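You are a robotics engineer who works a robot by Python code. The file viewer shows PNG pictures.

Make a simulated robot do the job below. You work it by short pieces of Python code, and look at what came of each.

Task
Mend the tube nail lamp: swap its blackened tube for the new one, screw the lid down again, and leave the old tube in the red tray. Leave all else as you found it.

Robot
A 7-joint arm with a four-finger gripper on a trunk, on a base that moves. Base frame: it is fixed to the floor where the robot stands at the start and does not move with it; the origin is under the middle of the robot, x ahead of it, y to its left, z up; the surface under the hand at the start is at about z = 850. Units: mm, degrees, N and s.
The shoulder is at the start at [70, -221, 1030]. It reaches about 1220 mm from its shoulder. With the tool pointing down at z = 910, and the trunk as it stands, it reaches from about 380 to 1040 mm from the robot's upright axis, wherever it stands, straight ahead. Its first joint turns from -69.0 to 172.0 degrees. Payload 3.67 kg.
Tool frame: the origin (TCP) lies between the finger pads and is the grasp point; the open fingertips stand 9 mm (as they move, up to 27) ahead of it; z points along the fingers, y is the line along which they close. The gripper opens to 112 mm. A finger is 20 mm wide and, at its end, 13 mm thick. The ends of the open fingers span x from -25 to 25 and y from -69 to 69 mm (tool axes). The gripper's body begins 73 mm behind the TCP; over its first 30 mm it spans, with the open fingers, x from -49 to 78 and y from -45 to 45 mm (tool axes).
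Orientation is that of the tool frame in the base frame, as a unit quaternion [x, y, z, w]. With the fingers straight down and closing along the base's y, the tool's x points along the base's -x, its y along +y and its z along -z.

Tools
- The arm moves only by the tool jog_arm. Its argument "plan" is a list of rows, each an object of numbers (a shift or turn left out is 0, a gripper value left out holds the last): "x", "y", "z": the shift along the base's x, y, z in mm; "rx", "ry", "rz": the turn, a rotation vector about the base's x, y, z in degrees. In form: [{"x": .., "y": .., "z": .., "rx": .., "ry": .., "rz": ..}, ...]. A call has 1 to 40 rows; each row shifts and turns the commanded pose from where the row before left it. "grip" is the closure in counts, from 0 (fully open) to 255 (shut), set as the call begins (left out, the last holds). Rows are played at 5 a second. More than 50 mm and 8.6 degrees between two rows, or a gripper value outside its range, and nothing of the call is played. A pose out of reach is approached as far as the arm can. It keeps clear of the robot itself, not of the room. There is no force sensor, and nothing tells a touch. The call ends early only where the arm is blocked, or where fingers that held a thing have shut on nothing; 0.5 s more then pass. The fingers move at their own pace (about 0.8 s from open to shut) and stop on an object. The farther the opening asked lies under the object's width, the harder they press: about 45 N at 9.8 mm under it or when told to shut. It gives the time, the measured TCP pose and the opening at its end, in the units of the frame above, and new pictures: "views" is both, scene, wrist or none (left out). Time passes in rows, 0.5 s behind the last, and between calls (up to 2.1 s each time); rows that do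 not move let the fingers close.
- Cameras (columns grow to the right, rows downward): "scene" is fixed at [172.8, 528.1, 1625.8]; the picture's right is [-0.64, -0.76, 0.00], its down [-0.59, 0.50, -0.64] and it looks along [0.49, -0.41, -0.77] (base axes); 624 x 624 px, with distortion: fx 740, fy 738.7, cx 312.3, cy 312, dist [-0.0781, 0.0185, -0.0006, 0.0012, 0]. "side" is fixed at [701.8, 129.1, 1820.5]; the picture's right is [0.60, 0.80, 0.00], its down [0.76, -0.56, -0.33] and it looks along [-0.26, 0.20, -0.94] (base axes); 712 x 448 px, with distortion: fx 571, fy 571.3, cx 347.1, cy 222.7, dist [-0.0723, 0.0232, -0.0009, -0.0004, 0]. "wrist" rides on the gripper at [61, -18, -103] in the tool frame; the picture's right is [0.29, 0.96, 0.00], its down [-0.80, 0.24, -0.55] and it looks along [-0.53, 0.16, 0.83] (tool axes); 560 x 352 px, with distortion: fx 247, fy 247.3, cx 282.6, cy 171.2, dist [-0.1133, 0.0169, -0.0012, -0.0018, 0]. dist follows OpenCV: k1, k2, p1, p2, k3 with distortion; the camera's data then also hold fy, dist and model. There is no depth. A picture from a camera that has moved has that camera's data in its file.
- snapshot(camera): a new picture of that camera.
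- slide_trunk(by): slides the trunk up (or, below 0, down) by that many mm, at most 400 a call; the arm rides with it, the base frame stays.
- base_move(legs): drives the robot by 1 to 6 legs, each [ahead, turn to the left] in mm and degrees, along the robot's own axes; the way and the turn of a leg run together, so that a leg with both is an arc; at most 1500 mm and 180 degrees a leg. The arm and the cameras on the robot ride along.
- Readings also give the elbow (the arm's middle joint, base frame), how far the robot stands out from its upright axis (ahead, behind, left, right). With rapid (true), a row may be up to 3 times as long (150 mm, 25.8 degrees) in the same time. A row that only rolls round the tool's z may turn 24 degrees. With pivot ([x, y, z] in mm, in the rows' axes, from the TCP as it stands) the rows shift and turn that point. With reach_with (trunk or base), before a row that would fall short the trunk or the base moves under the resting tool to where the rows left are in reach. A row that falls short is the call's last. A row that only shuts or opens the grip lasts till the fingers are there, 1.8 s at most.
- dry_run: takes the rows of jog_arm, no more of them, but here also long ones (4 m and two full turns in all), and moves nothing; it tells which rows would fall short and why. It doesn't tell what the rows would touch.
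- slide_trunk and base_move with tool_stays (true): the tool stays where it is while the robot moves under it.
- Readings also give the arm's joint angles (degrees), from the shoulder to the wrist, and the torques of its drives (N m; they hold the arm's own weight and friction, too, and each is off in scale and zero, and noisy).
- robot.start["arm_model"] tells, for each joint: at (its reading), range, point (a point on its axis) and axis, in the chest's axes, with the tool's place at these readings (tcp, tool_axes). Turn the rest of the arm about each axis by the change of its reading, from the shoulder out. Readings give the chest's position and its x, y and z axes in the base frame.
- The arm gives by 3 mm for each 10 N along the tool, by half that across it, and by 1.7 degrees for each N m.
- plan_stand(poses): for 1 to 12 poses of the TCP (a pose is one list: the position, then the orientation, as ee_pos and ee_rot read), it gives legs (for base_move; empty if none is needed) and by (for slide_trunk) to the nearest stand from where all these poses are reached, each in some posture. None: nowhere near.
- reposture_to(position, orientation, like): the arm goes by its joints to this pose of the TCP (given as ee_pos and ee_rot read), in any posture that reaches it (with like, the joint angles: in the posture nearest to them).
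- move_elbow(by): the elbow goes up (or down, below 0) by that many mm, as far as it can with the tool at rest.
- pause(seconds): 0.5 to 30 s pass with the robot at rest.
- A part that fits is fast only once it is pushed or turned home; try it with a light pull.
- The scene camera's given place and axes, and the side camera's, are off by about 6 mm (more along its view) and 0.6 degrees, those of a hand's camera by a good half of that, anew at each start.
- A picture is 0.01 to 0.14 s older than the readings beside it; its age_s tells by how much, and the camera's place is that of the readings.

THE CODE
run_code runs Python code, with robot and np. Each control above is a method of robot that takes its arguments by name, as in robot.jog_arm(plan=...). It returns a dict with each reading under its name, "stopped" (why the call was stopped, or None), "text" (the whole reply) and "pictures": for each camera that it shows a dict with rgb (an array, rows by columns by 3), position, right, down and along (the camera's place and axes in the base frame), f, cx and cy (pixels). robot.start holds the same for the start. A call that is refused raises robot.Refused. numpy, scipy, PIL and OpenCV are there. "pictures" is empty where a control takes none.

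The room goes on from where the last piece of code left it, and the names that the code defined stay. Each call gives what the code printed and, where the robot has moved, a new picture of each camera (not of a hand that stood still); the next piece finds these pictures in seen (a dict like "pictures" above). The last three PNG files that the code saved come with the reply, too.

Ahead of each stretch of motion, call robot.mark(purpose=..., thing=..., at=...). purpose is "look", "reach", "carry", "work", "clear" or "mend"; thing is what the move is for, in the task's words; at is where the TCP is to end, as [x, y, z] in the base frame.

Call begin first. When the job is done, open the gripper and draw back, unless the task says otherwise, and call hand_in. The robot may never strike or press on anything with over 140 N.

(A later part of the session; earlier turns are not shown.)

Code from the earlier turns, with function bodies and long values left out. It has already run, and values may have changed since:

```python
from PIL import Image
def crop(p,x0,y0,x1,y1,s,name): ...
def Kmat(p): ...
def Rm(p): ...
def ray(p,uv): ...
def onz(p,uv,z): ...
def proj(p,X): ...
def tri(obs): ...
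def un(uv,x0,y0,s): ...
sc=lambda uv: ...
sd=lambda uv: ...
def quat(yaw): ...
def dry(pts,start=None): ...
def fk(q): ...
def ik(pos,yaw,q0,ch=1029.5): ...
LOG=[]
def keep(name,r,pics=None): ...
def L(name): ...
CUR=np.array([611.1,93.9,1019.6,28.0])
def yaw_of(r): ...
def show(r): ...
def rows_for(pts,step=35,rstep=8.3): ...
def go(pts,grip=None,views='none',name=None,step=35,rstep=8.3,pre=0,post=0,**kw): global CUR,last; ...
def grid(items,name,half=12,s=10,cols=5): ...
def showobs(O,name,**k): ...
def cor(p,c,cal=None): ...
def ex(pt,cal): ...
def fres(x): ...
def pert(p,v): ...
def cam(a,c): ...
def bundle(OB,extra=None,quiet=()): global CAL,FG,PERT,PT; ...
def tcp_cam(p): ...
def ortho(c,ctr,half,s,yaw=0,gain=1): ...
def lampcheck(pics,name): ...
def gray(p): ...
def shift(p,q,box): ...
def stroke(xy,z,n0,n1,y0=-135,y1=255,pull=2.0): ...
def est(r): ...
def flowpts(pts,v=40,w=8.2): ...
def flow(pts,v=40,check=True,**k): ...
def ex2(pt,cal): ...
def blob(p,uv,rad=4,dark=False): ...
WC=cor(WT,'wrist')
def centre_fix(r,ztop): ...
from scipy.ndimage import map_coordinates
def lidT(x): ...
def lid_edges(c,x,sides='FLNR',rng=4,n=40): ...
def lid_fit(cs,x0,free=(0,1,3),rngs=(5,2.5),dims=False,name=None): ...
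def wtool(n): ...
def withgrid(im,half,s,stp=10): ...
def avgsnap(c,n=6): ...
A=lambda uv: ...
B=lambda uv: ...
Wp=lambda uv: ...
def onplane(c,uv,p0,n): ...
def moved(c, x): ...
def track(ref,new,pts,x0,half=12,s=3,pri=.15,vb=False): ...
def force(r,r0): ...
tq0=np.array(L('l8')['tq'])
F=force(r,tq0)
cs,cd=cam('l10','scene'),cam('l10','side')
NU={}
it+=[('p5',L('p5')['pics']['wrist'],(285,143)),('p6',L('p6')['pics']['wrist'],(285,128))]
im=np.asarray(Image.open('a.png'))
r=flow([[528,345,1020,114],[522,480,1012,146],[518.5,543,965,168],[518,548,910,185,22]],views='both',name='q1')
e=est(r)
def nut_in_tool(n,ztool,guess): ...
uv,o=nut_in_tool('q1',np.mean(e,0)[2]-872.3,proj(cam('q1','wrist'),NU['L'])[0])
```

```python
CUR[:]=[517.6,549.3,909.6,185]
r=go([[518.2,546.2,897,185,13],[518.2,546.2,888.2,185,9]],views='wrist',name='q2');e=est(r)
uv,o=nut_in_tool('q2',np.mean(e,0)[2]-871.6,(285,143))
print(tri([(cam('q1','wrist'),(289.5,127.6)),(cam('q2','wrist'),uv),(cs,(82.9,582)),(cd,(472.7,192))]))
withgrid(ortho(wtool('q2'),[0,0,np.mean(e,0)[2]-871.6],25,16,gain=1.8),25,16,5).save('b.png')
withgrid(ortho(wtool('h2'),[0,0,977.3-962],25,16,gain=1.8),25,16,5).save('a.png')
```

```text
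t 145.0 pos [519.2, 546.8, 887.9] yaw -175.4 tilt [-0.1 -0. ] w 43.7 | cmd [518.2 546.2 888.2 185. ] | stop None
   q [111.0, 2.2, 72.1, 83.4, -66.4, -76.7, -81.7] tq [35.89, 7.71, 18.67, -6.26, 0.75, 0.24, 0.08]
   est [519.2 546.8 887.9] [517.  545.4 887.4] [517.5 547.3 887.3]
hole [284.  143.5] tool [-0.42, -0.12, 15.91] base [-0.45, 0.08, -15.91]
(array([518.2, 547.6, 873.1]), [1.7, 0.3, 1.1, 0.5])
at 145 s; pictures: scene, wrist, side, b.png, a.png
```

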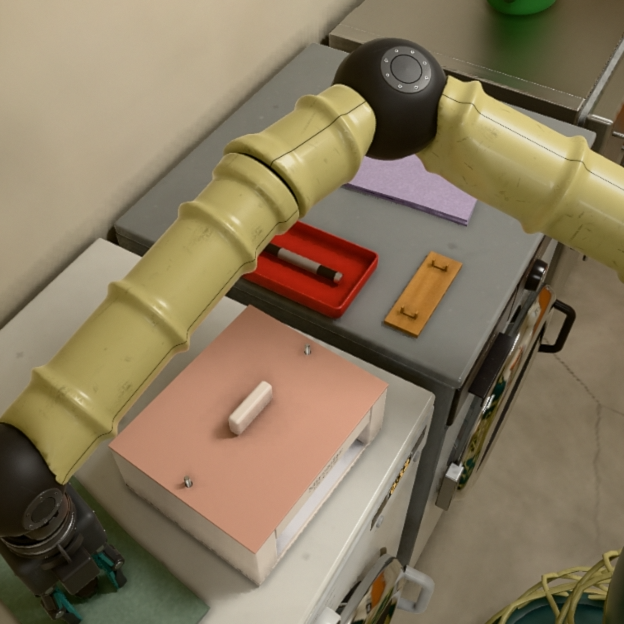

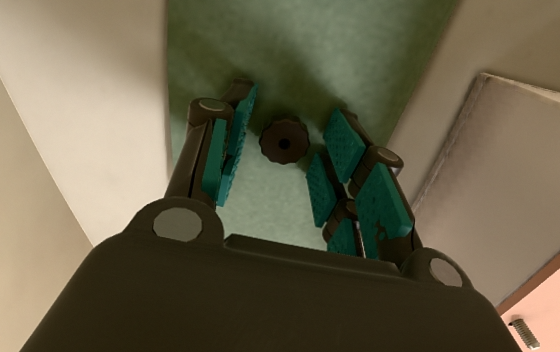

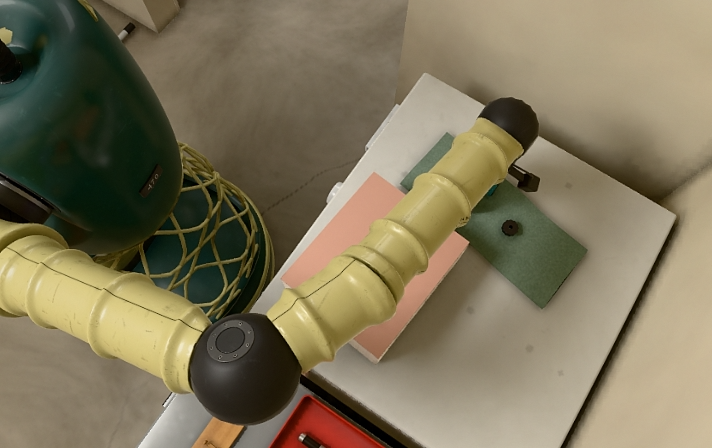

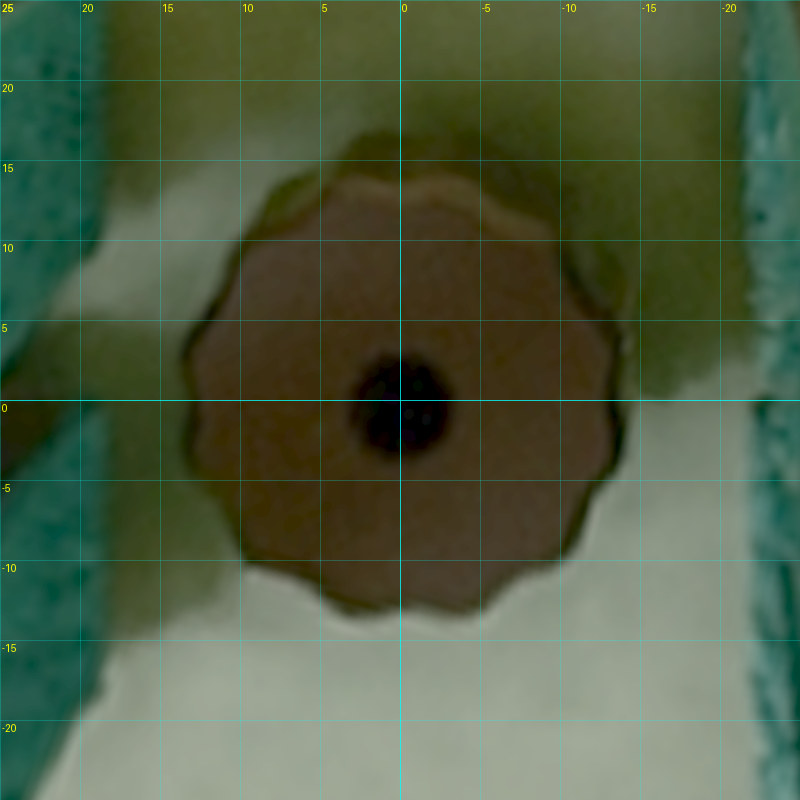

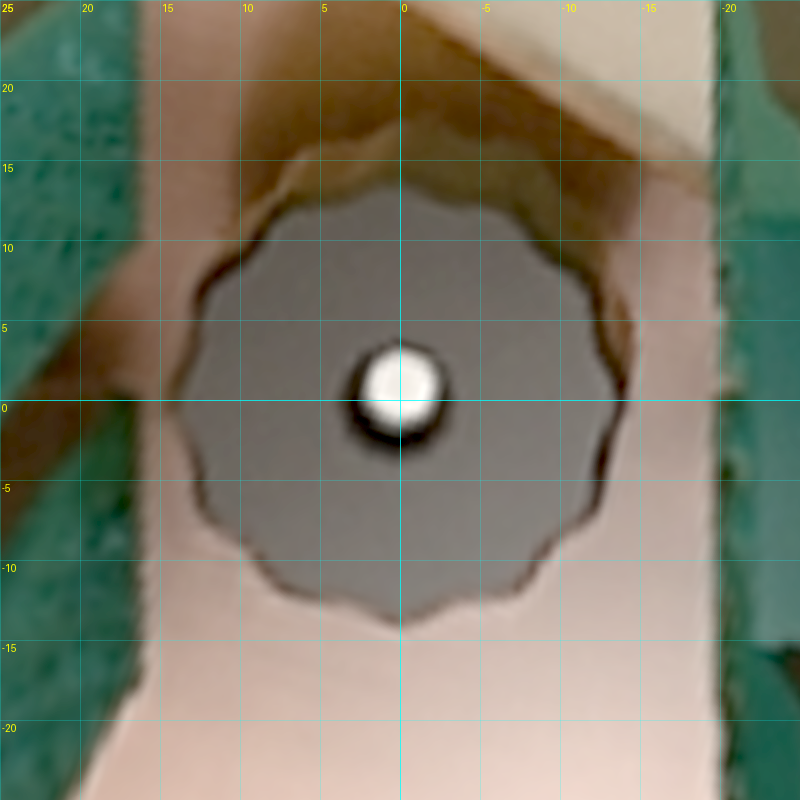

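```python
CUR[:]=[517.9,546.5,887.5,185]
robot.mark(purpose='carry',thing="the lid's left screw",at=[505.6,413,982])
r=go([],grip=216,post=1,views='wrist',name='q3')
if 23<r['gripper_width']<29:
    r=flow([[517.9,546.5,902,185,14],[516,538,985,215],[511,480,1035,245],[505.6,413,1032,275,25]],views='both',name='q4');e=est(r)
    uv,o=nut_in_tool('q4',15.9,(285,143))
    crop(r['pictures']['wrist'],230,70,350,190,8,'a.png')
```

```text
t 145.5 pos [519.4, 546.9, 887.8] yaw -175.4 tilt [-0.1 -0. ] w 25.3 | cmd [517.9 546.5 887.5 185. ] | stop None
   q [111.0, 2.3, 72.1, 83.4, -66.4, -76.7, -81.8] tq [36.09, 7.68, 18.53, -7.33, 0.81, 0.07, 0.12]
t 148.6 pos [506.7, 412.2, 1033.5] yaw -85.1 tilt [0.1 0.2] w 25.3 | cmd [ 505.6  413.  1032.   275. ] | stop None
   q [112.3, 17.6, 89.0, 99.2, -68.2, -92.0, -165.1] tq [33.01, 3.04, 19.8, -6.16, 0.68, 0.14, 0.12]
   est [ 506.7  412.2 1033.5] [ 507.1  413.5 1034.2] [ 506.1  413.7 1032.3]
hole [283.2 143. ] tool [-0.26, -0.68, 15.9] base [-0.7, -0.25, -15.9]
at 149 s; pictures: scene, wrist, side, a.png
```

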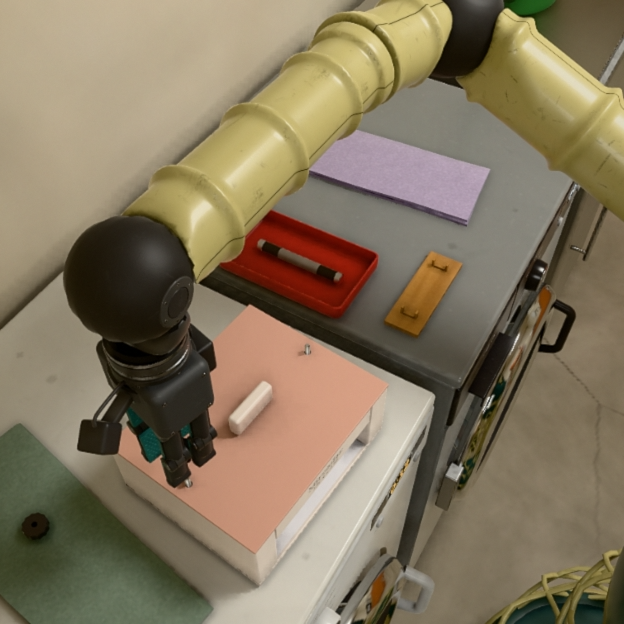

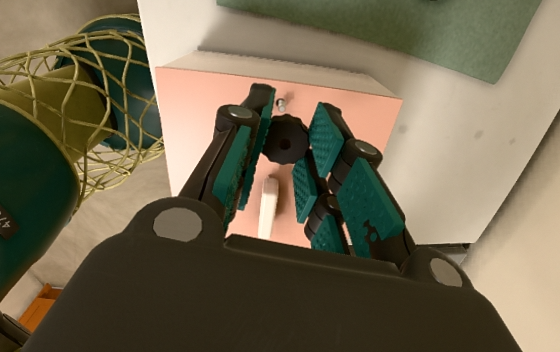

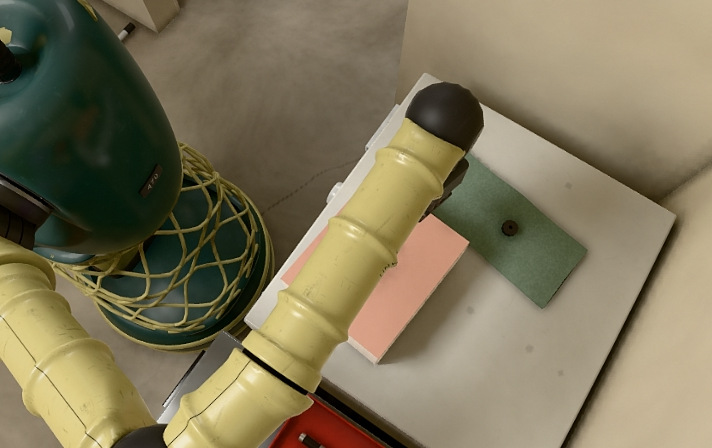

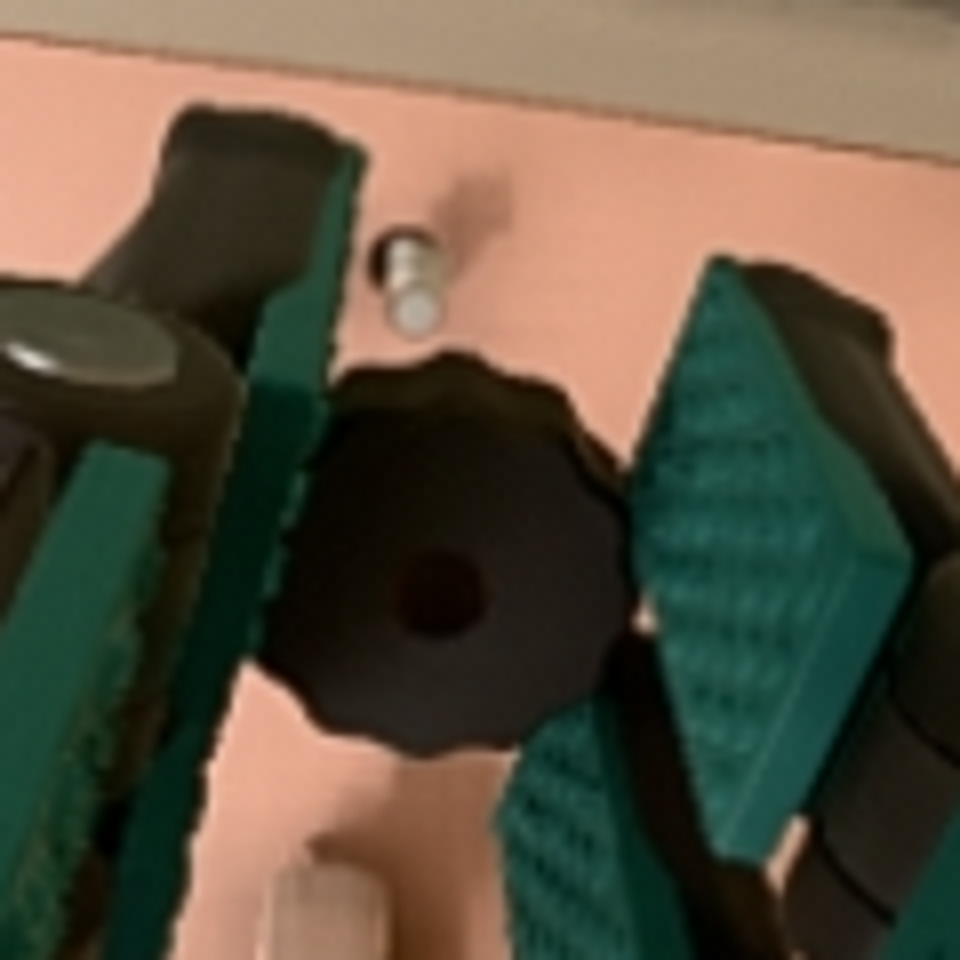

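```python
XL=lid_fit([(cam('q1','scene'),'FLNR')],[529.8,315.3,946.2,14.12])[:6]
def lidrel(n,sides='FLNR'):
    c=cam(n,'wrist');x=lid_fit([(c,sides)],XL,free=(0,1,2,3),rngs=(7,3,2));R,t=lidT(x[:6]);tp,Rt=tcp_cam(L(n)['pics']['wrist'])
    return c,R,t,tp,Rt
c,R,t,tp,Rt=lidrel('q4');uv=un((415,312),230,70,8)
X=onz(c,uv,t[2]+14.3);SLl=R.T@(X-t);print('stud in lid',np.round(SLl,2).tolist(),'stud-nut',np.round(X-(tp+Rt@[0,0,30]),2).tolist())
X2=onz(c,uv,960.5-(np.mean(e,0)[2]-tp[2]));print('by readings',X2-(tp+Rt@[0,0,30]))
for n in('h1','h2a','h3a','h4','h5'):
    c,R,t,tp,Rt=lidrel(n);print(n,'tool axis in lid',np.round(R.T@(tp+Rt@[0,0,25]-t),2).tolist())
```

```text
lid [529.27, 315.28, 946.2, 14.36, 0.0, 0.0, 197.6, 237.3] [{'F': (40, 0.04), 'L': (40, 0.04), 'N': (40, 0.51), 'R': (28, 0.37)}]
lid [528.47, 313.89, 945.54, 14.23, 0.0, 0.0, 197.6, 237.3] [{'F': (7, -0.06), 'L': (37, -0.01), 'N': (7, -0.03)}]
stud in lid [1.29, 101.85, 14.3] stud-nut [-1.38, -0.9, -42.41]
by readings [ -1.3  -1.  -42.8]
lid [530.03, 314.17, 945.74, 13.89, 0.0, 0.0, 197.6, 237.3] [{'F': (8, -0.0), 'L': (22, -0.0), 'N': (9, 0.04)}]
h1 tool axis in lid [-0.1, 102.41, 6.53]
lid [530.48, 312.83, 946.53, 13.68, 0.0, 0.0, 197.6, 237.3] [{'F': (10, 0.02), 'L': (22, -0.01), 'N': (6, -0.0)}]
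h2a tool axis in lid [0.24, 102.63, 6.56]
lid [529.27, 311.26, 947.03, 13.96, 0.0, 0.0, 197.6, 237.3] [{'F': (10, 0.01), 'L': (22, 0.0), 'N': (5, 0.0)}]
h3a tool axis in lid [0.84, 102.89, 6.52]
lid [530.08, 312.45, 945.14, 14.12, 0.0, 0.0, 197.6, 237.3] [{'F': (10, 0.0), 'L': (24, 0.01), 'N': (4, -0.02)}]
h4 tool axis in lid [0.87, 102.94, 7.32]
lid [529.31, 313.37, 946.08, 14.03, 0.0, 0.0, 197.6, 237.3] [{'F': (10, 0.0), 'L': (25, 0.01), 'N': (7, -0.01)}]
h5 tool axis in lid [1.09, 103.27, 12.81]
at 149 s; pictures: none, as the robot has not moved
```

```python
SLl=np.array([1.15,102.0,14.3])
def studoff(n,Sl,sides='FLNR'):
    c,R,t,tp,Rt=lidrel(n,sides);d=R@Sl+t-(tp+Rt@[0,0,30]);h=tp[2]-t[2];print('   stud-nut',np.round(d[:2],2).tolist(),'tcp over lid %.2f'%h);return d,h
CUR[:]=[506.6,413.3,1033,275]
r=go([[505.3,412.6,1005,275,14],[505.3,412.6,994,275,6]],views='both',name='q5');e=est(r);d,h=studoff('q5',SLl)
grid([('L',r['pictures']['scene'],(188,482))],'a.png',half=40,s=10,cols=1)
```

```text
t 150.1 pos [504.7, 411.9, 994.0] yaw -85.2 tilt [-0.   0.3] w 25.3 | cmd [505.3 412.6 994.  275. ] | stop None
   q [110.4, 17.9, 87.2, 101.3, -70.4, -89.5, -164.0] tq [33.71, 3.78, 20.21, -6.0, 0.61, 0.37, 0.12]
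   est [504.7 411.9 994. ] [505.4 412.5 994.5] [504.2 412.2 993.7]
lid [529.03, 313.1, 946.67, 14.17, 0.0, 0.0, 197.6, 237.3] [{'F': (10, 0.01), 'L': (27, 0.02), 'N': (4, -0.0)}]
   stud-nut [1.03, -0.1] tcp over lid 47.03
at 150 s; pictures: scene, wrist, side, a.png
```

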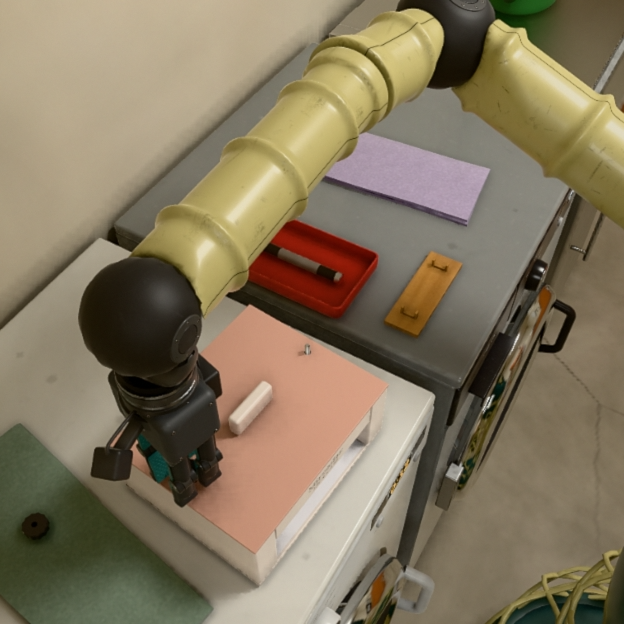

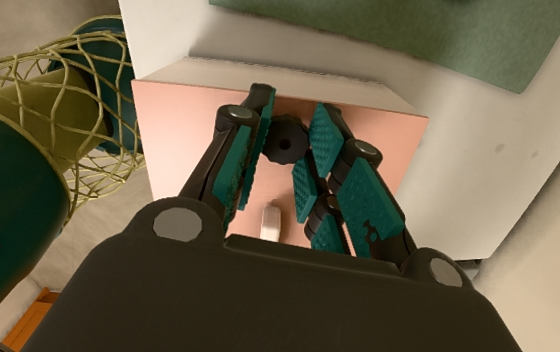

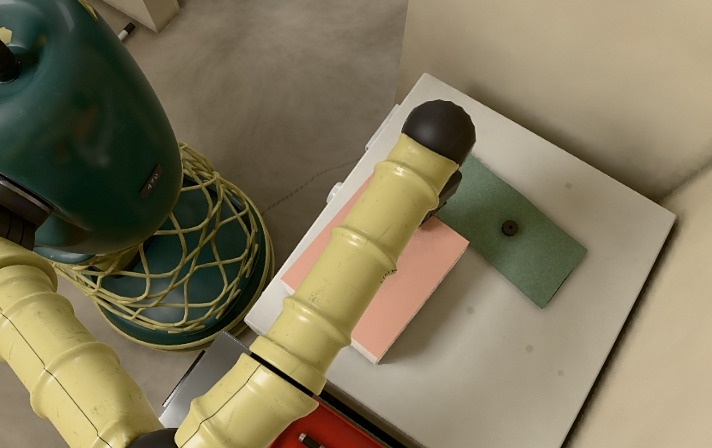

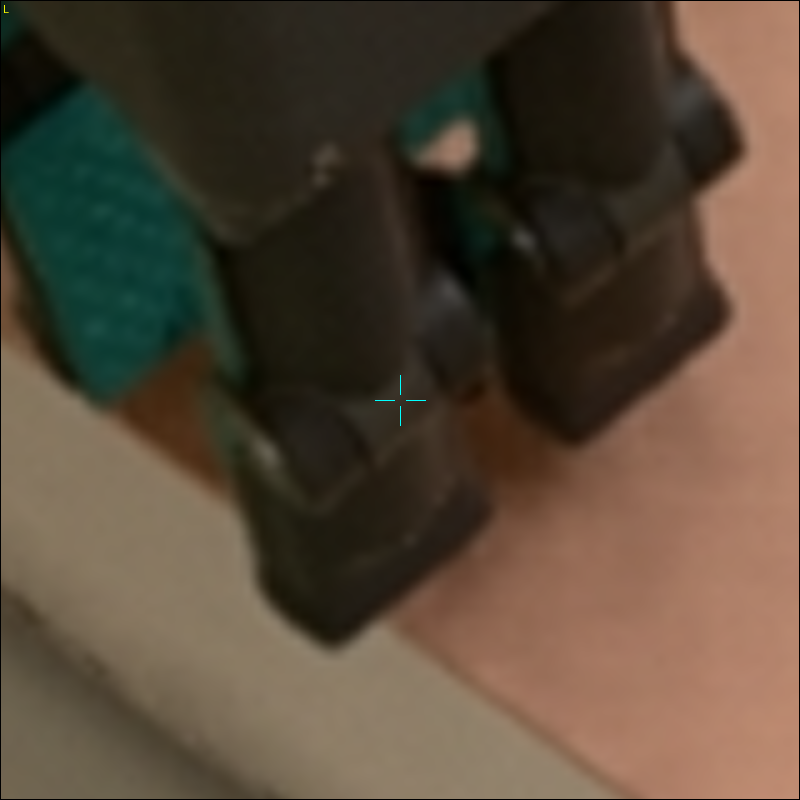

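```python
tq0=np.mean([L(n)['tq'] for n in('q4','q5')],0)
CUR[2]=946.2+h
r=go([[506.1,412.6,992,275,2],[506.1,412.6,986.5,275,2]],views='wrist',name='q6');F=force(r,tq0);print('F',F);d,h=studoff('q6',SLl)
if h<41.8 and F[2]>-5:
    r=go([[506.1,412.6,978,275,2.2]],views='wrist',name='q7');F=force(r,tq0);print('F',F);d,h=studoff('q7',SLl)
def nutview(ns,name='a.png',cols=3):
    grid([(n,{'rgb':255*(L(n)['pics']['wrist']['rgb']/255.)**.6},(284.4,143.2)) for n in ns],name,half=32,s=6,cols=min(cols,len(ns)))
nutview([l['name'] for l in LOG[-3:]])
```

```text
t 151.2 pos [505.4, 412.1, 987.7] yaw -85.1 tilt [-0.   0.3] w 25.3 | cmd [506.1 412.6 986.5 275. ] | stop None
   q [110.2, 18.0, 86.8, 101.5, -70.7, -89.0, -164.0] tq [33.08, 3.38, 20.4, -6.21, 0.66, 0.16, 0.05]
F [0.  0.6 0. ]
lid [529.93, 312.36, 945.88, 14.14, 0.0, 0.0, 197.6, 237.3] [{'F': (10, 0.02), 'L': (26, -0.03), 'N': (7, 0.05)}]
   stud-nut [0.04, 0.57] tcp over lid 40.87
t 152.1 pos [506.0, 411.2, 981.7] yaw -85.1 tilt [0.1 0.3] w 25.3 | cmd [506.1 412.6 978.  275. ] | stop None
   q [110.0, 17.9, 86.4, 101.7, -71.0, -88.5, -163.9] tq [31.53, 2.14, 17.39, -5.12, 0.78, 0.26, 0.07]
F [-0.7  0.2 -4.3]
lid [529.09, 313.82, 946.47, 14.24, 0.0, 0.0, 197.6, 237.3] [{'F': (10, 0.0), 'L': (24, 0.01), 'N': (7, -0.0)}]
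   stud-nut [0.22, -0.1] tcp over lid 34.63
at 152 s; pictures: scene, wrist, side, a.png
```

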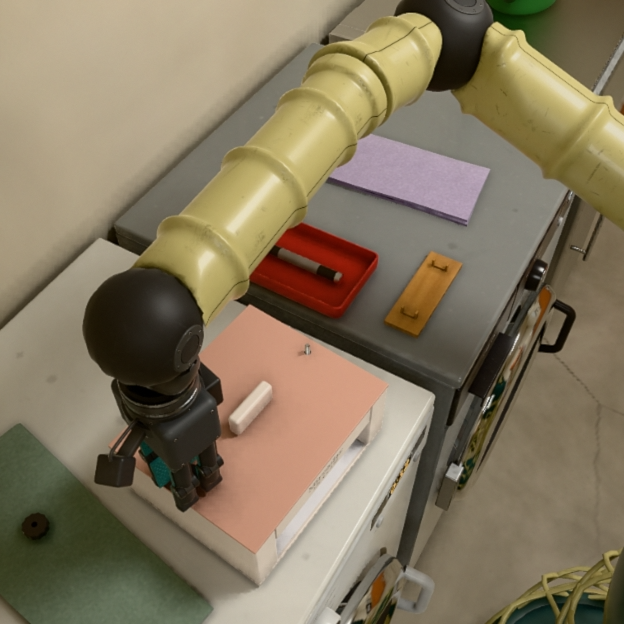

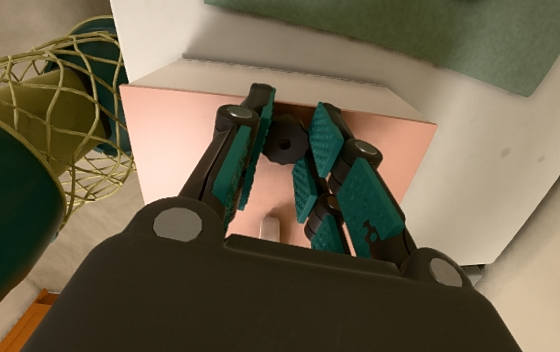

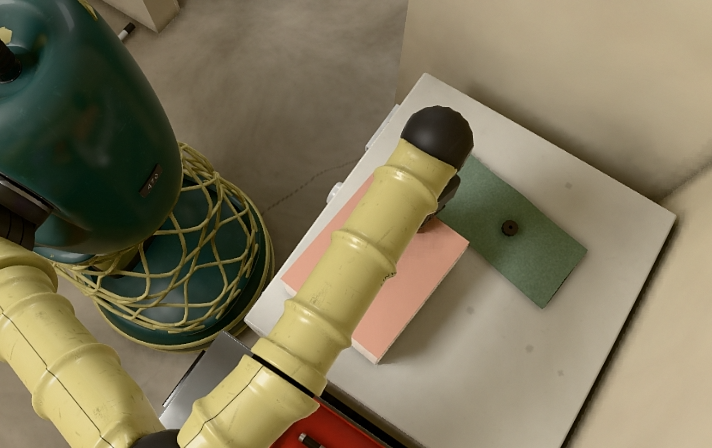

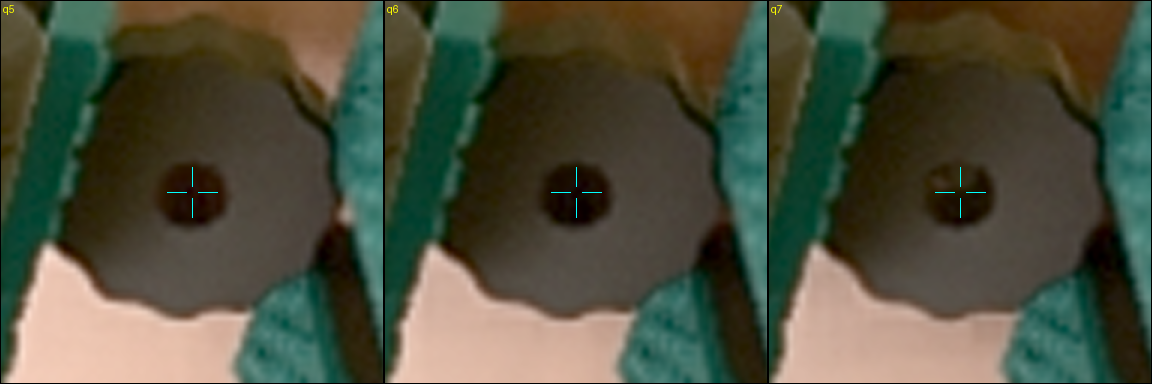

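```python
robot.mark(purpose='work',thing="the lid's left screw",at=[506,412.6,978])
xy=(506.1,412.6)
r=go([[*xy,977.2,-108]],rstep=21,views='wrist',name='s1a');e=est(r);d,h=studoff('s1a',SLl)
r=go([[*xy,977.2,275]],grip=168,pre=1,rstep=23.5,views='both',name='s1b');e=est(r);d,h=studoff('s1b',SLl)
nutview(['s1a','s1b','h2','h2b','h3b','b2'])
```

```text
t 156.3 pos [506.1, 413.4, 979.8] yaw -108.1 tilt [-0.2  0.3] w 25.3 | cmd [ 506.1  412.6  977.2 -108. ] | stop None
   q [156.5, -14.3, 27.9, 101.6, 1.3, -50.9, 166.5] tq [23.26, 18.79, -1.88, -14.0, 0.12, 0.15, 0.18]
   est [506.1 413.4 979.8] [507.3 411.7 980.7] [505.7 412.2 980.2]
lid [529.44, 312.87, 946.9, 14.18, 0.0, 0.0, 197.6, 237.3] [{'F': (28, 0.02), 'L': (15, -0.03), 'N': (7, -0.01)}]
   stud-nut [-0.06, -0.27] tcp over lid 33.27
t 160.8 pos [505.9, 411.4, 978.4] yaw -85.1 tilt [-0.2  0.1] w 38.0 | cmd [506.1 412.6 977.2 275. ] | stop None
   q [109.1, 18.0, 87.1, 101.7, -71.5, -89.2, -163.8] tq [33.4, 3.14, 20.82, -5.22, 0.64, 0.22, 0.24]
   est [505.9 411.4 978.4] [506.1 411.8 978.7] [507.1 412.  978.3]
lid [530.73, 313.43, 946.53, 14.15, 0.0, 0.0, 197.6, 237.3] [{'F': (9, -0.04), 'L': (20, 0.0), 'N': (2, 0.0)}]
   stud-nut [-0.11, 0.61] tcp over lid 31.82
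at 161 s; pictures: scene, wrist, side, a.png
```

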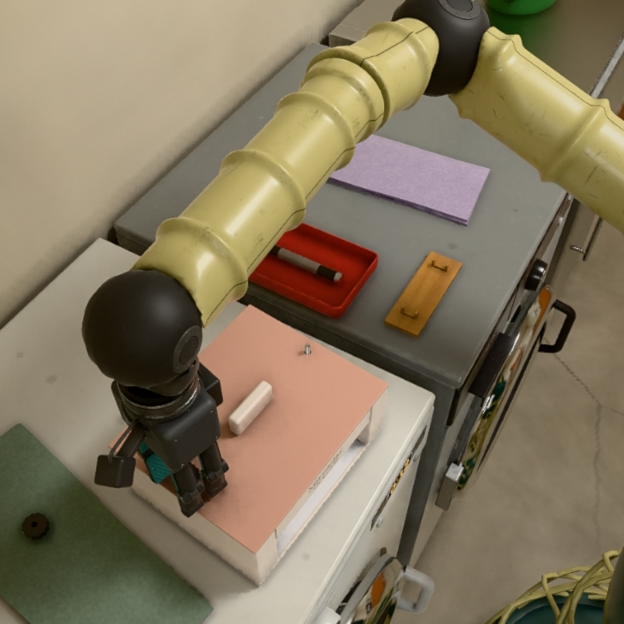

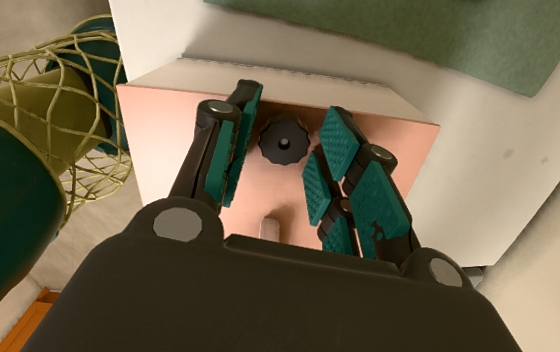

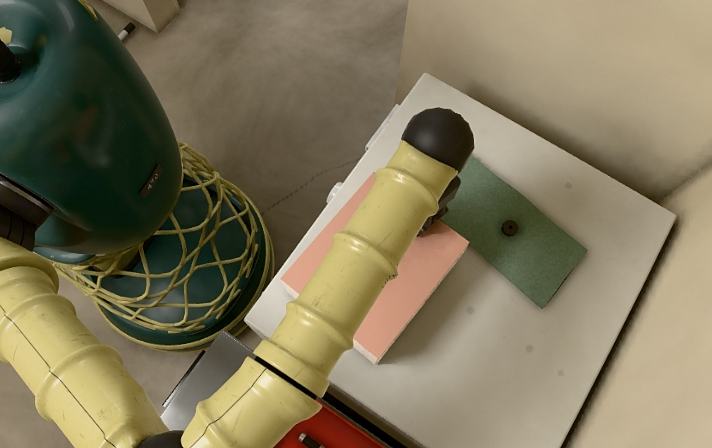

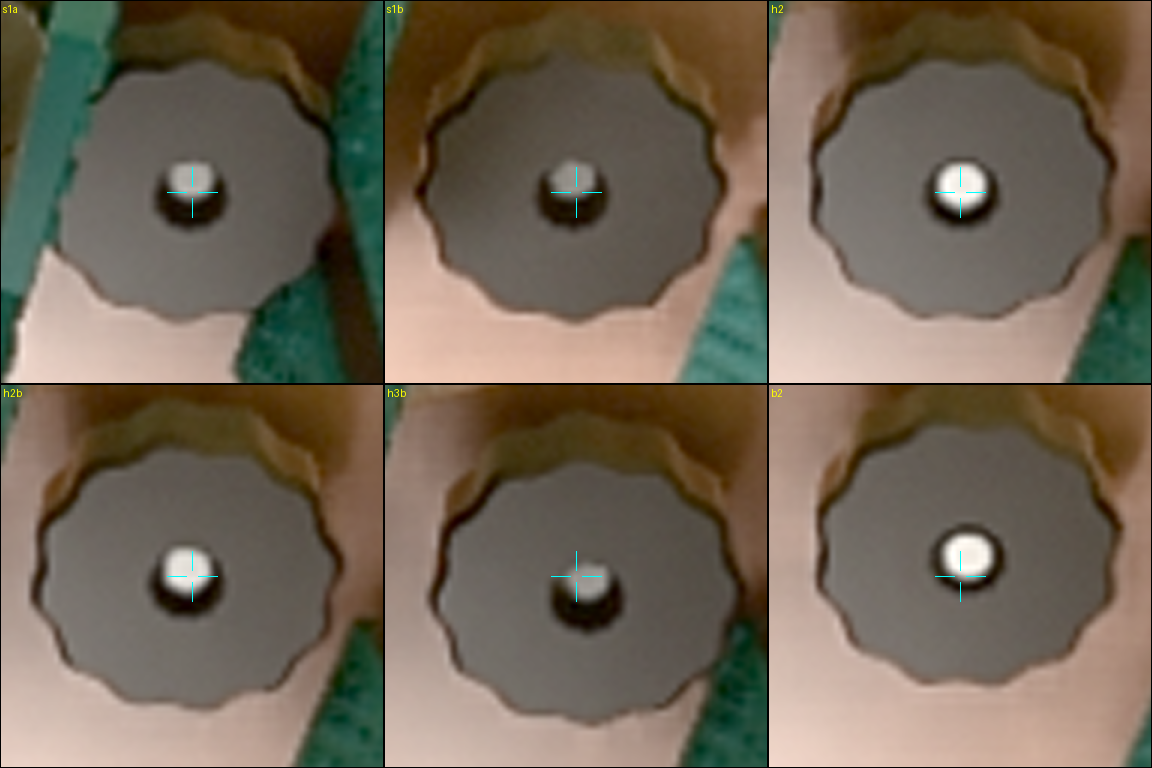

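```python
xy=(506.1,412.9);z=977.2
for k in(2,3):
    z-=1.1
    r=go([[*xy,z,-108]],grip=215,pre=1,rstep=21,views='wrist',name=f's{k}a');d,h=studoff(f's{k}a',SLl)
    if r['joint torques'][6]>.45 or r['stopped']: print('tight?');break
    z+=.3
    r=go([[*xy,z,275]],grip=168,pre=1,rstep=23.5,views='both',name=f's{k}b');d,h=studoff(f's{k}b',SLl)
    if h<29.3 or np.abs(d[:2]).max()>2: break
nutview([l['name'] for l in LOG[-4:]]+['h2','b2'])
```

```text
t 165.5 pos [506.1, 412.7, 977.0] yaw -108.4 tilt [0.1 0.3] w 25.2 | cmd [ 506.1  412.9  976.1 -108. ] | stop None
   q [156.0, -13.7, 28.6, 101.8, -0.1, -50.5, 168.0] tq [23.39, 20.8, -0.57, -14.59, 0.41, 0.02, 0.07]
lid [529.71, 313.09, 945.73, 14.11, 0.0, 0.0, 197.6, 237.3] [{'F': (27, 0.05), 'L': (16, -0.01), 'N': (6, -0.03)}]
   stud-nut [-0.11, -0.25] tcp over lid 30.60
t 169.9 pos [506.2, 412.8, 976.8] yaw -85.2 tilt [-0.1  0.1] w 38.0 | cmd [506.1 412.9 976.4 275. ] | stop None
   q [108.6, 17.9, 87.6, 101.6, -71.9, -89.7, -163.5] tq [34.01, 3.25, 19.79, -6.3, 0.63, 0.05, 0.13]
lid [531.28, 312.38, 945.75, 14.05, 0.0, 0.0, 197.6, 237.3] [{'F': (9, 0.03), 'L': (19, -0.0), 'N': (5, -0.01)}]
   stud-nut [2.34, -0.61] tcp over lid 30.41
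at 170 s; pictures: scene, wrist, side, a.png
```

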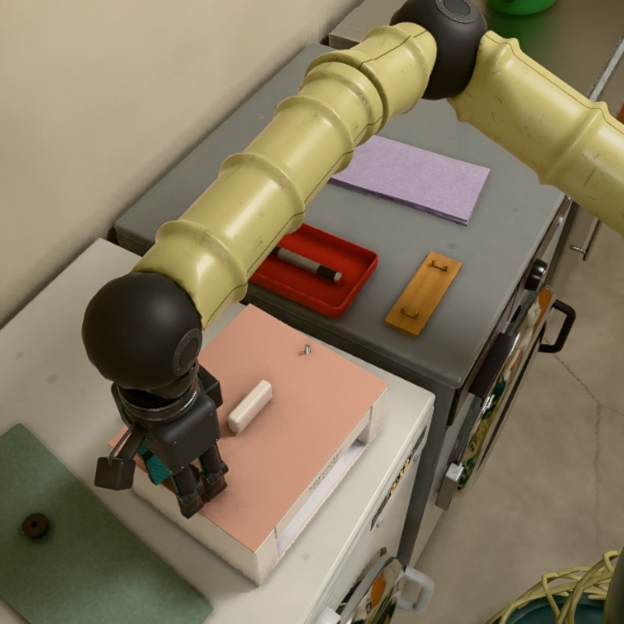

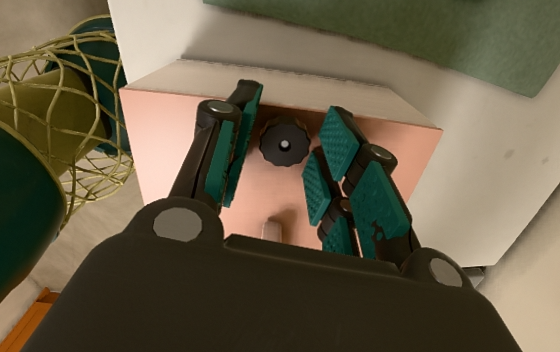

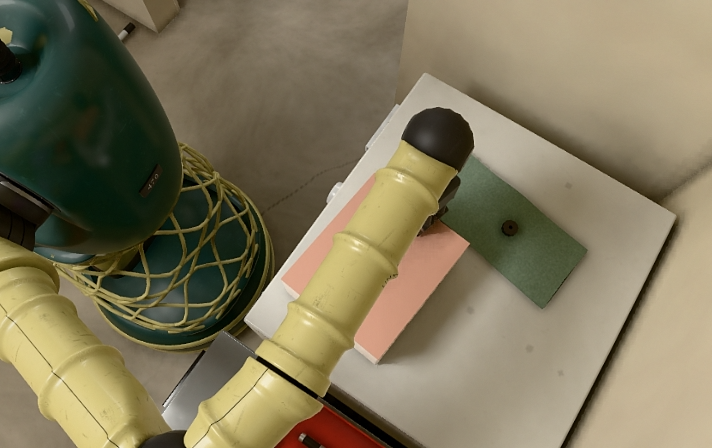

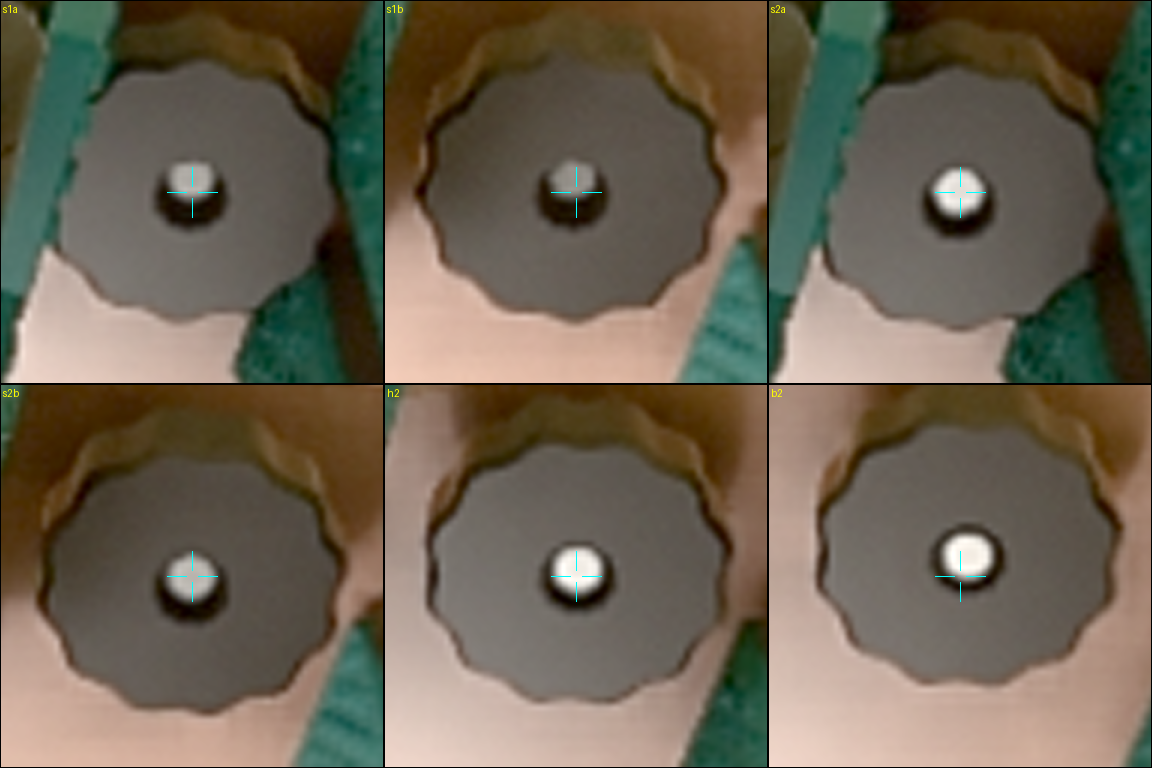

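```python
XL=lid_fit([(cam('s2b','scene'),'FLNR')],XL)[:6]
r=go([[*xy,975.3,-108]],grip=215,pre=1,rstep=21,views='wrist',name='s3a');d,h=studoff('s3a',SLl)
if r['joint torques'][6]<.4 and not r['stopped']:
    z=975.3+32.3-h
    r=go([[*xy,z,-100],[*xy,z,275]],grip=168,pre=1,rstep=23.5,views='both',name='s3b');d,h=studoff('s3b',SLl)
nutview([l['name'] for l in LOG[-2:]]+['h2','b2'],cols=2)
```

```text
lid [530.42, 314.44, 946.2, 14.0, 0.0, 0.0, 197.6, 237.3] [{'F': (15, 0.55), 'L': (18, 0.12), 'N': (40, 0.07), 'R': (29, 0.19)}]
t 174.5 pos [506.1, 412.8, 976.9] yaw -108.4 tilt [-0.3  0.2] w 25.4 | cmd [ 506.1  412.9  975.3 -108. ] | stop None
   q [155.2, -12.4, 29.6, 101.6, -2.5, -50.8, 169.6] tq [22.07, 21.3, -0.62, -13.9, 0.28, 0.06, 0.08]
lid [529.45, 313.57, 945.83, 13.91, 0.0, 0.0, 197.6, 237.3] [{'F': (27, 0.03), 'L': (19, -0.02), 'N': (6, 0.0)}]
   stud-nut [0.02, -1.08] tcp over lid 30.54
t 178.8 pos [506.4, 410.5, 978.1] yaw -85.1 tilt [-0.1 -0.1] w 38.0 | cmd [506.1 412.9 977.1 275. ] | stop None
   q [108.1, 18.0, 88.3, 101.7, -72.3, -90.3, -163.4] tq [34.36, 2.5, 20.19, -5.67, 0.7, 0.27, 0.16]
lid [529.92, 313.16, 945.96, 13.86, 0.0, 0.0, 197.6, 237.3] [{'F': (9, 0.02), 'L': (20, -0.01), 'N': (3, 0.04)}]
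   stud-nut [1.14, 0.13] tcp over lid 30.30
at 179 s; pictures: scene, wrist, side, a.png
```

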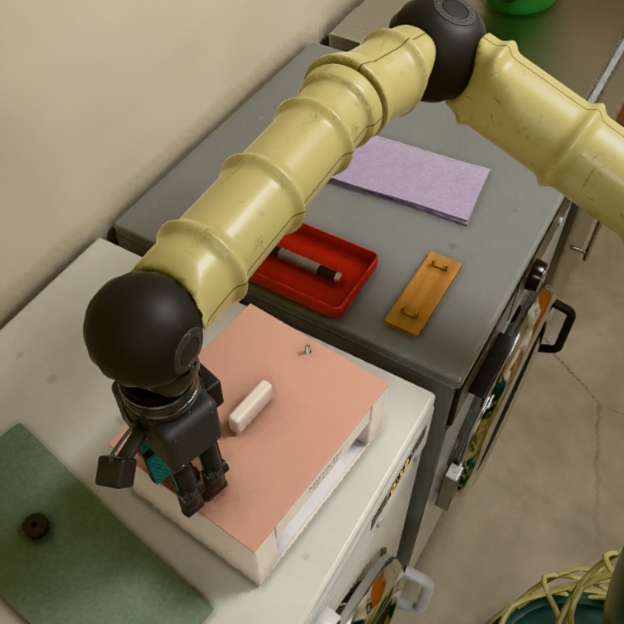

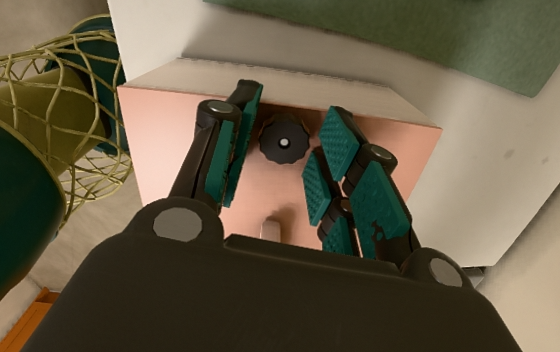

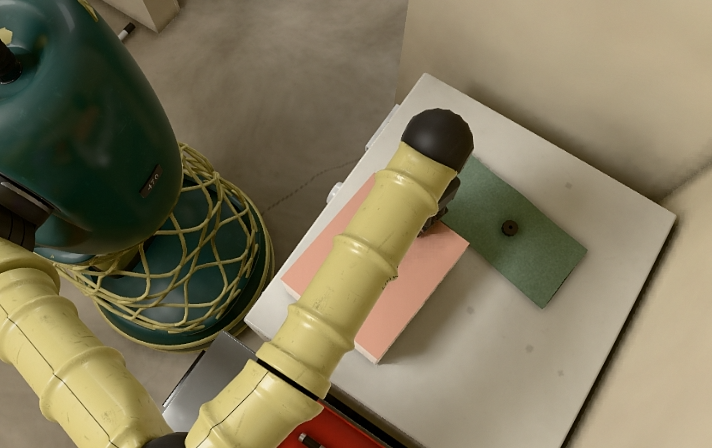

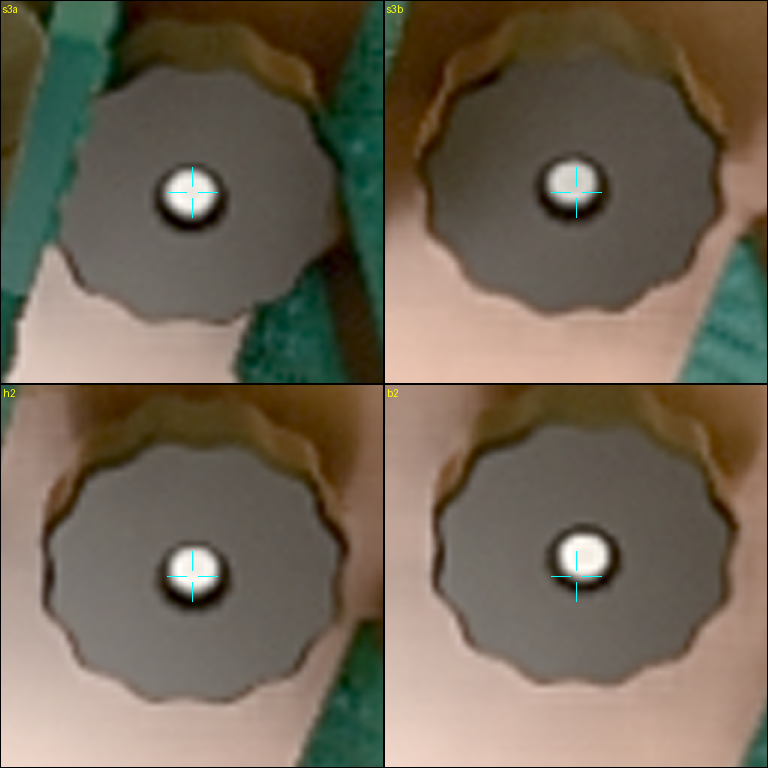

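```python
def lobe(p,z=15.5):
    g=gray(p);th=np.radians(np.arange(150,210,1.));rr=np.arange(11.5,16.5,.1);edge=[]
    for t in th:
        uv=proj(WC,np.c_[rr*np.cos(t),rr*np.sin(t),np.full_like(rr,z)]);pr=map_coordinates(g,[uv[:,1],uv[:,0]],order=1)
        gd=np.clip(np.diff(pr),0,None)**3;edge.append((gd*rr[1:]).sum()/max(gd.sum(),1e-9))
    Amat=np.c_[np.ones_like(th),th-np.pi,(th-np.pi)**2,np.cos(12*th),np.sin(12*th)];c=np.linalg.lstsq(Amat,edge,rcond=None)[0]
    return round(np.degrees(np.arctan2(c[4],c[3]))/12,1),round(np.hypot(c[3],c[4]),2)
def tighten(xy,z,tag,box,ref,ymin,lim=.55,stp=18):
    k=0
    while CUR[3]-stp>=ymin:
        k+=1;r=go([[*xy,z,CUR[3]-stp]],rstep=20,views='both',name=f'{tag}_{int(CUR[3]-stp)}')
        tq=r['joint torques'][6];sh=shift(ref,r['pictures']['scene'],box)[0];print('   >> yaw',CUR[3],'tq7',tq,'lobe',lobe(r['pictures']['wrist']),'lamp',sh)
        if tq>lim or np.hypot(*sh)>2.5 or r['stopped']: break
        if tq>.3: stp=8
    return r
z=CUR[2]-1.5
r=go([[*xy,z,95]],grip=228,pre=1,rstep=20,views='both',name='s4');print(lobe(r['pictures']['wrist']))
if r['joint torques'][6]<.35:
    r=tighten(xy,z,'s4',(360,365,400,440),L('s4')['pics']['scene'],-105,lim=.4)
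nutview([l['name'] for l in LOG[-5:]]+['b2'])
```

```text
t 181.4 pos [505.7, 413.6, 977.3] yaw 94.6 tilt [0.1 0.1] w 25.7 | cmd [506.1 412.9 975.6  95. ] | stop None
   q [126.7, 13.8, 66.4, 101.7, -56.3, -72.2, 8.4] tq [28.53, 4.57, 14.98, -6.76, 1.25, -0.91, -0.06]
(np.float64(-6.3), np.float64(0.45))
t 182.1 pos [505.8, 413.5, 977.2] yaw 76.8 tilt [0. 0.] w 25.7 | cmd [506.1 412.9 975.6  77. ] | stop None
   q [129.1, 12.7, 63.6, 101.6, -53.6, -70.1, 24.5] tq [29.09, 5.64, 12.16, -7.61, 0.73, -0.63, 0.15]
   >> yaw 77.0 tq7 0.15 lobe (np.float64(-5.9), np.float64(0.46)) lamp [0.01, 0.01]
t 182.8 pos [505.8, 413.5, 977.2] yaw 58.7 tilt [0.1 0.1] w 25.7 | cmd [506.1 412.9 975.6  59. ] | stop None
   q [131.6, 11.4, 60.6, 101.6, -50.6, -67.7, 40.6] tq [28.22, 5.88, 13.1, -8.54, 0.8, -0.14, 0.16]
   >> yaw 59.0 tq7 0.16 lobe (np.float64(-5.9), np.float64(0.39)) lamp [0.05, -0.01]
t 183.3 pos [505.9, 413.4, 977.2] yaw 40.7 tilt [0. 0.] w 25.7 | cmd [506.1 412.9 975.6  41. ] | stop None
   q [134.1, 9.9, 57.5, 101.6, -47.4, -65.4, 56.2] tq [26.56, 8.32, 11.07, -10.37, 0.44, 0.12, -0.13]
   >> yaw 41.0 tq7 -0.13 lobe (np.float64(-8.4), np.float64(0.27)) lamp [0.02, -0.15]
t 184.0 pos [506.0, 413.3, 977.2] yaw 22.8 tilt [0. 0.] w 25.7 | cmd [506.1 412.9 975.6  23. ] | stop None
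   q [136.9, 8.1, 54.2, 101.6, -43.7, -63.0, 71.4] tq [27.03, 7.94, 10.13, -10.18, 0.61, -0.08, 0.25]
   >> yaw 23.0 tq7 0.25 lobe (np.float64(-5.8), np.float64(0.5)) lamp [0.0, -0.27]
t 184.6 pos [506.0, 413.1, 977.2] yaw 4.8 tilt [0. 0.] w 25.7 | cmd [506.1 412.9 975.6   5. ] | stop None
   q [139.4, 6.1, 50.9, 101.6, -39.7, -60.5, 86.4] tq [25.64, 9.27, 8.34, -11.89, 0.24, 0.63, -0.07]
   >> yaw 5.0 tq7 -0.07 lobe (np.float64(-5.6), np.float64(0.5)) lamp [0.03, -0.51]
t 185.2 pos [507.5, 412.7, 977.7] yaw -13.0 tilt [-0.1  0. ] w 25.7 | cmd [506.1 412.9 975.6 -13. ] | stop None
   q [142.1, 3.8, 47.6, 101.7, -35.1, -58.2, 100.8] tq [26.05, 10.23, 7.01, -12.78, 0.23, -1.17, 0.02]
   >> yaw -13.0 tq7 0.02 lobe (np.float64(-6.6), np.float64(0.46)) lamp [0.11, -0.77]
t 185.8 pos [507.5, 412.6, 977.7] yaw -31.0 tilt [0. 0.] w 25.7 | cmd [506.1 412.9 975.6 -31. ] | stop None
   q [144.8, 1.3, 44.1, 101.6, -29.9, -56.1, 114.7] tq [25.13, 12.49, 5.93, -12.18, 0.66, -0.25, 0.42]
   >> yaw -31.0 tq7 0.42 lobe (np.float64(-5.9), np.float64(0.48)) lamp [0.37, -0.94]
at 186 s; pictures: scene, wrist, side, a.png
```

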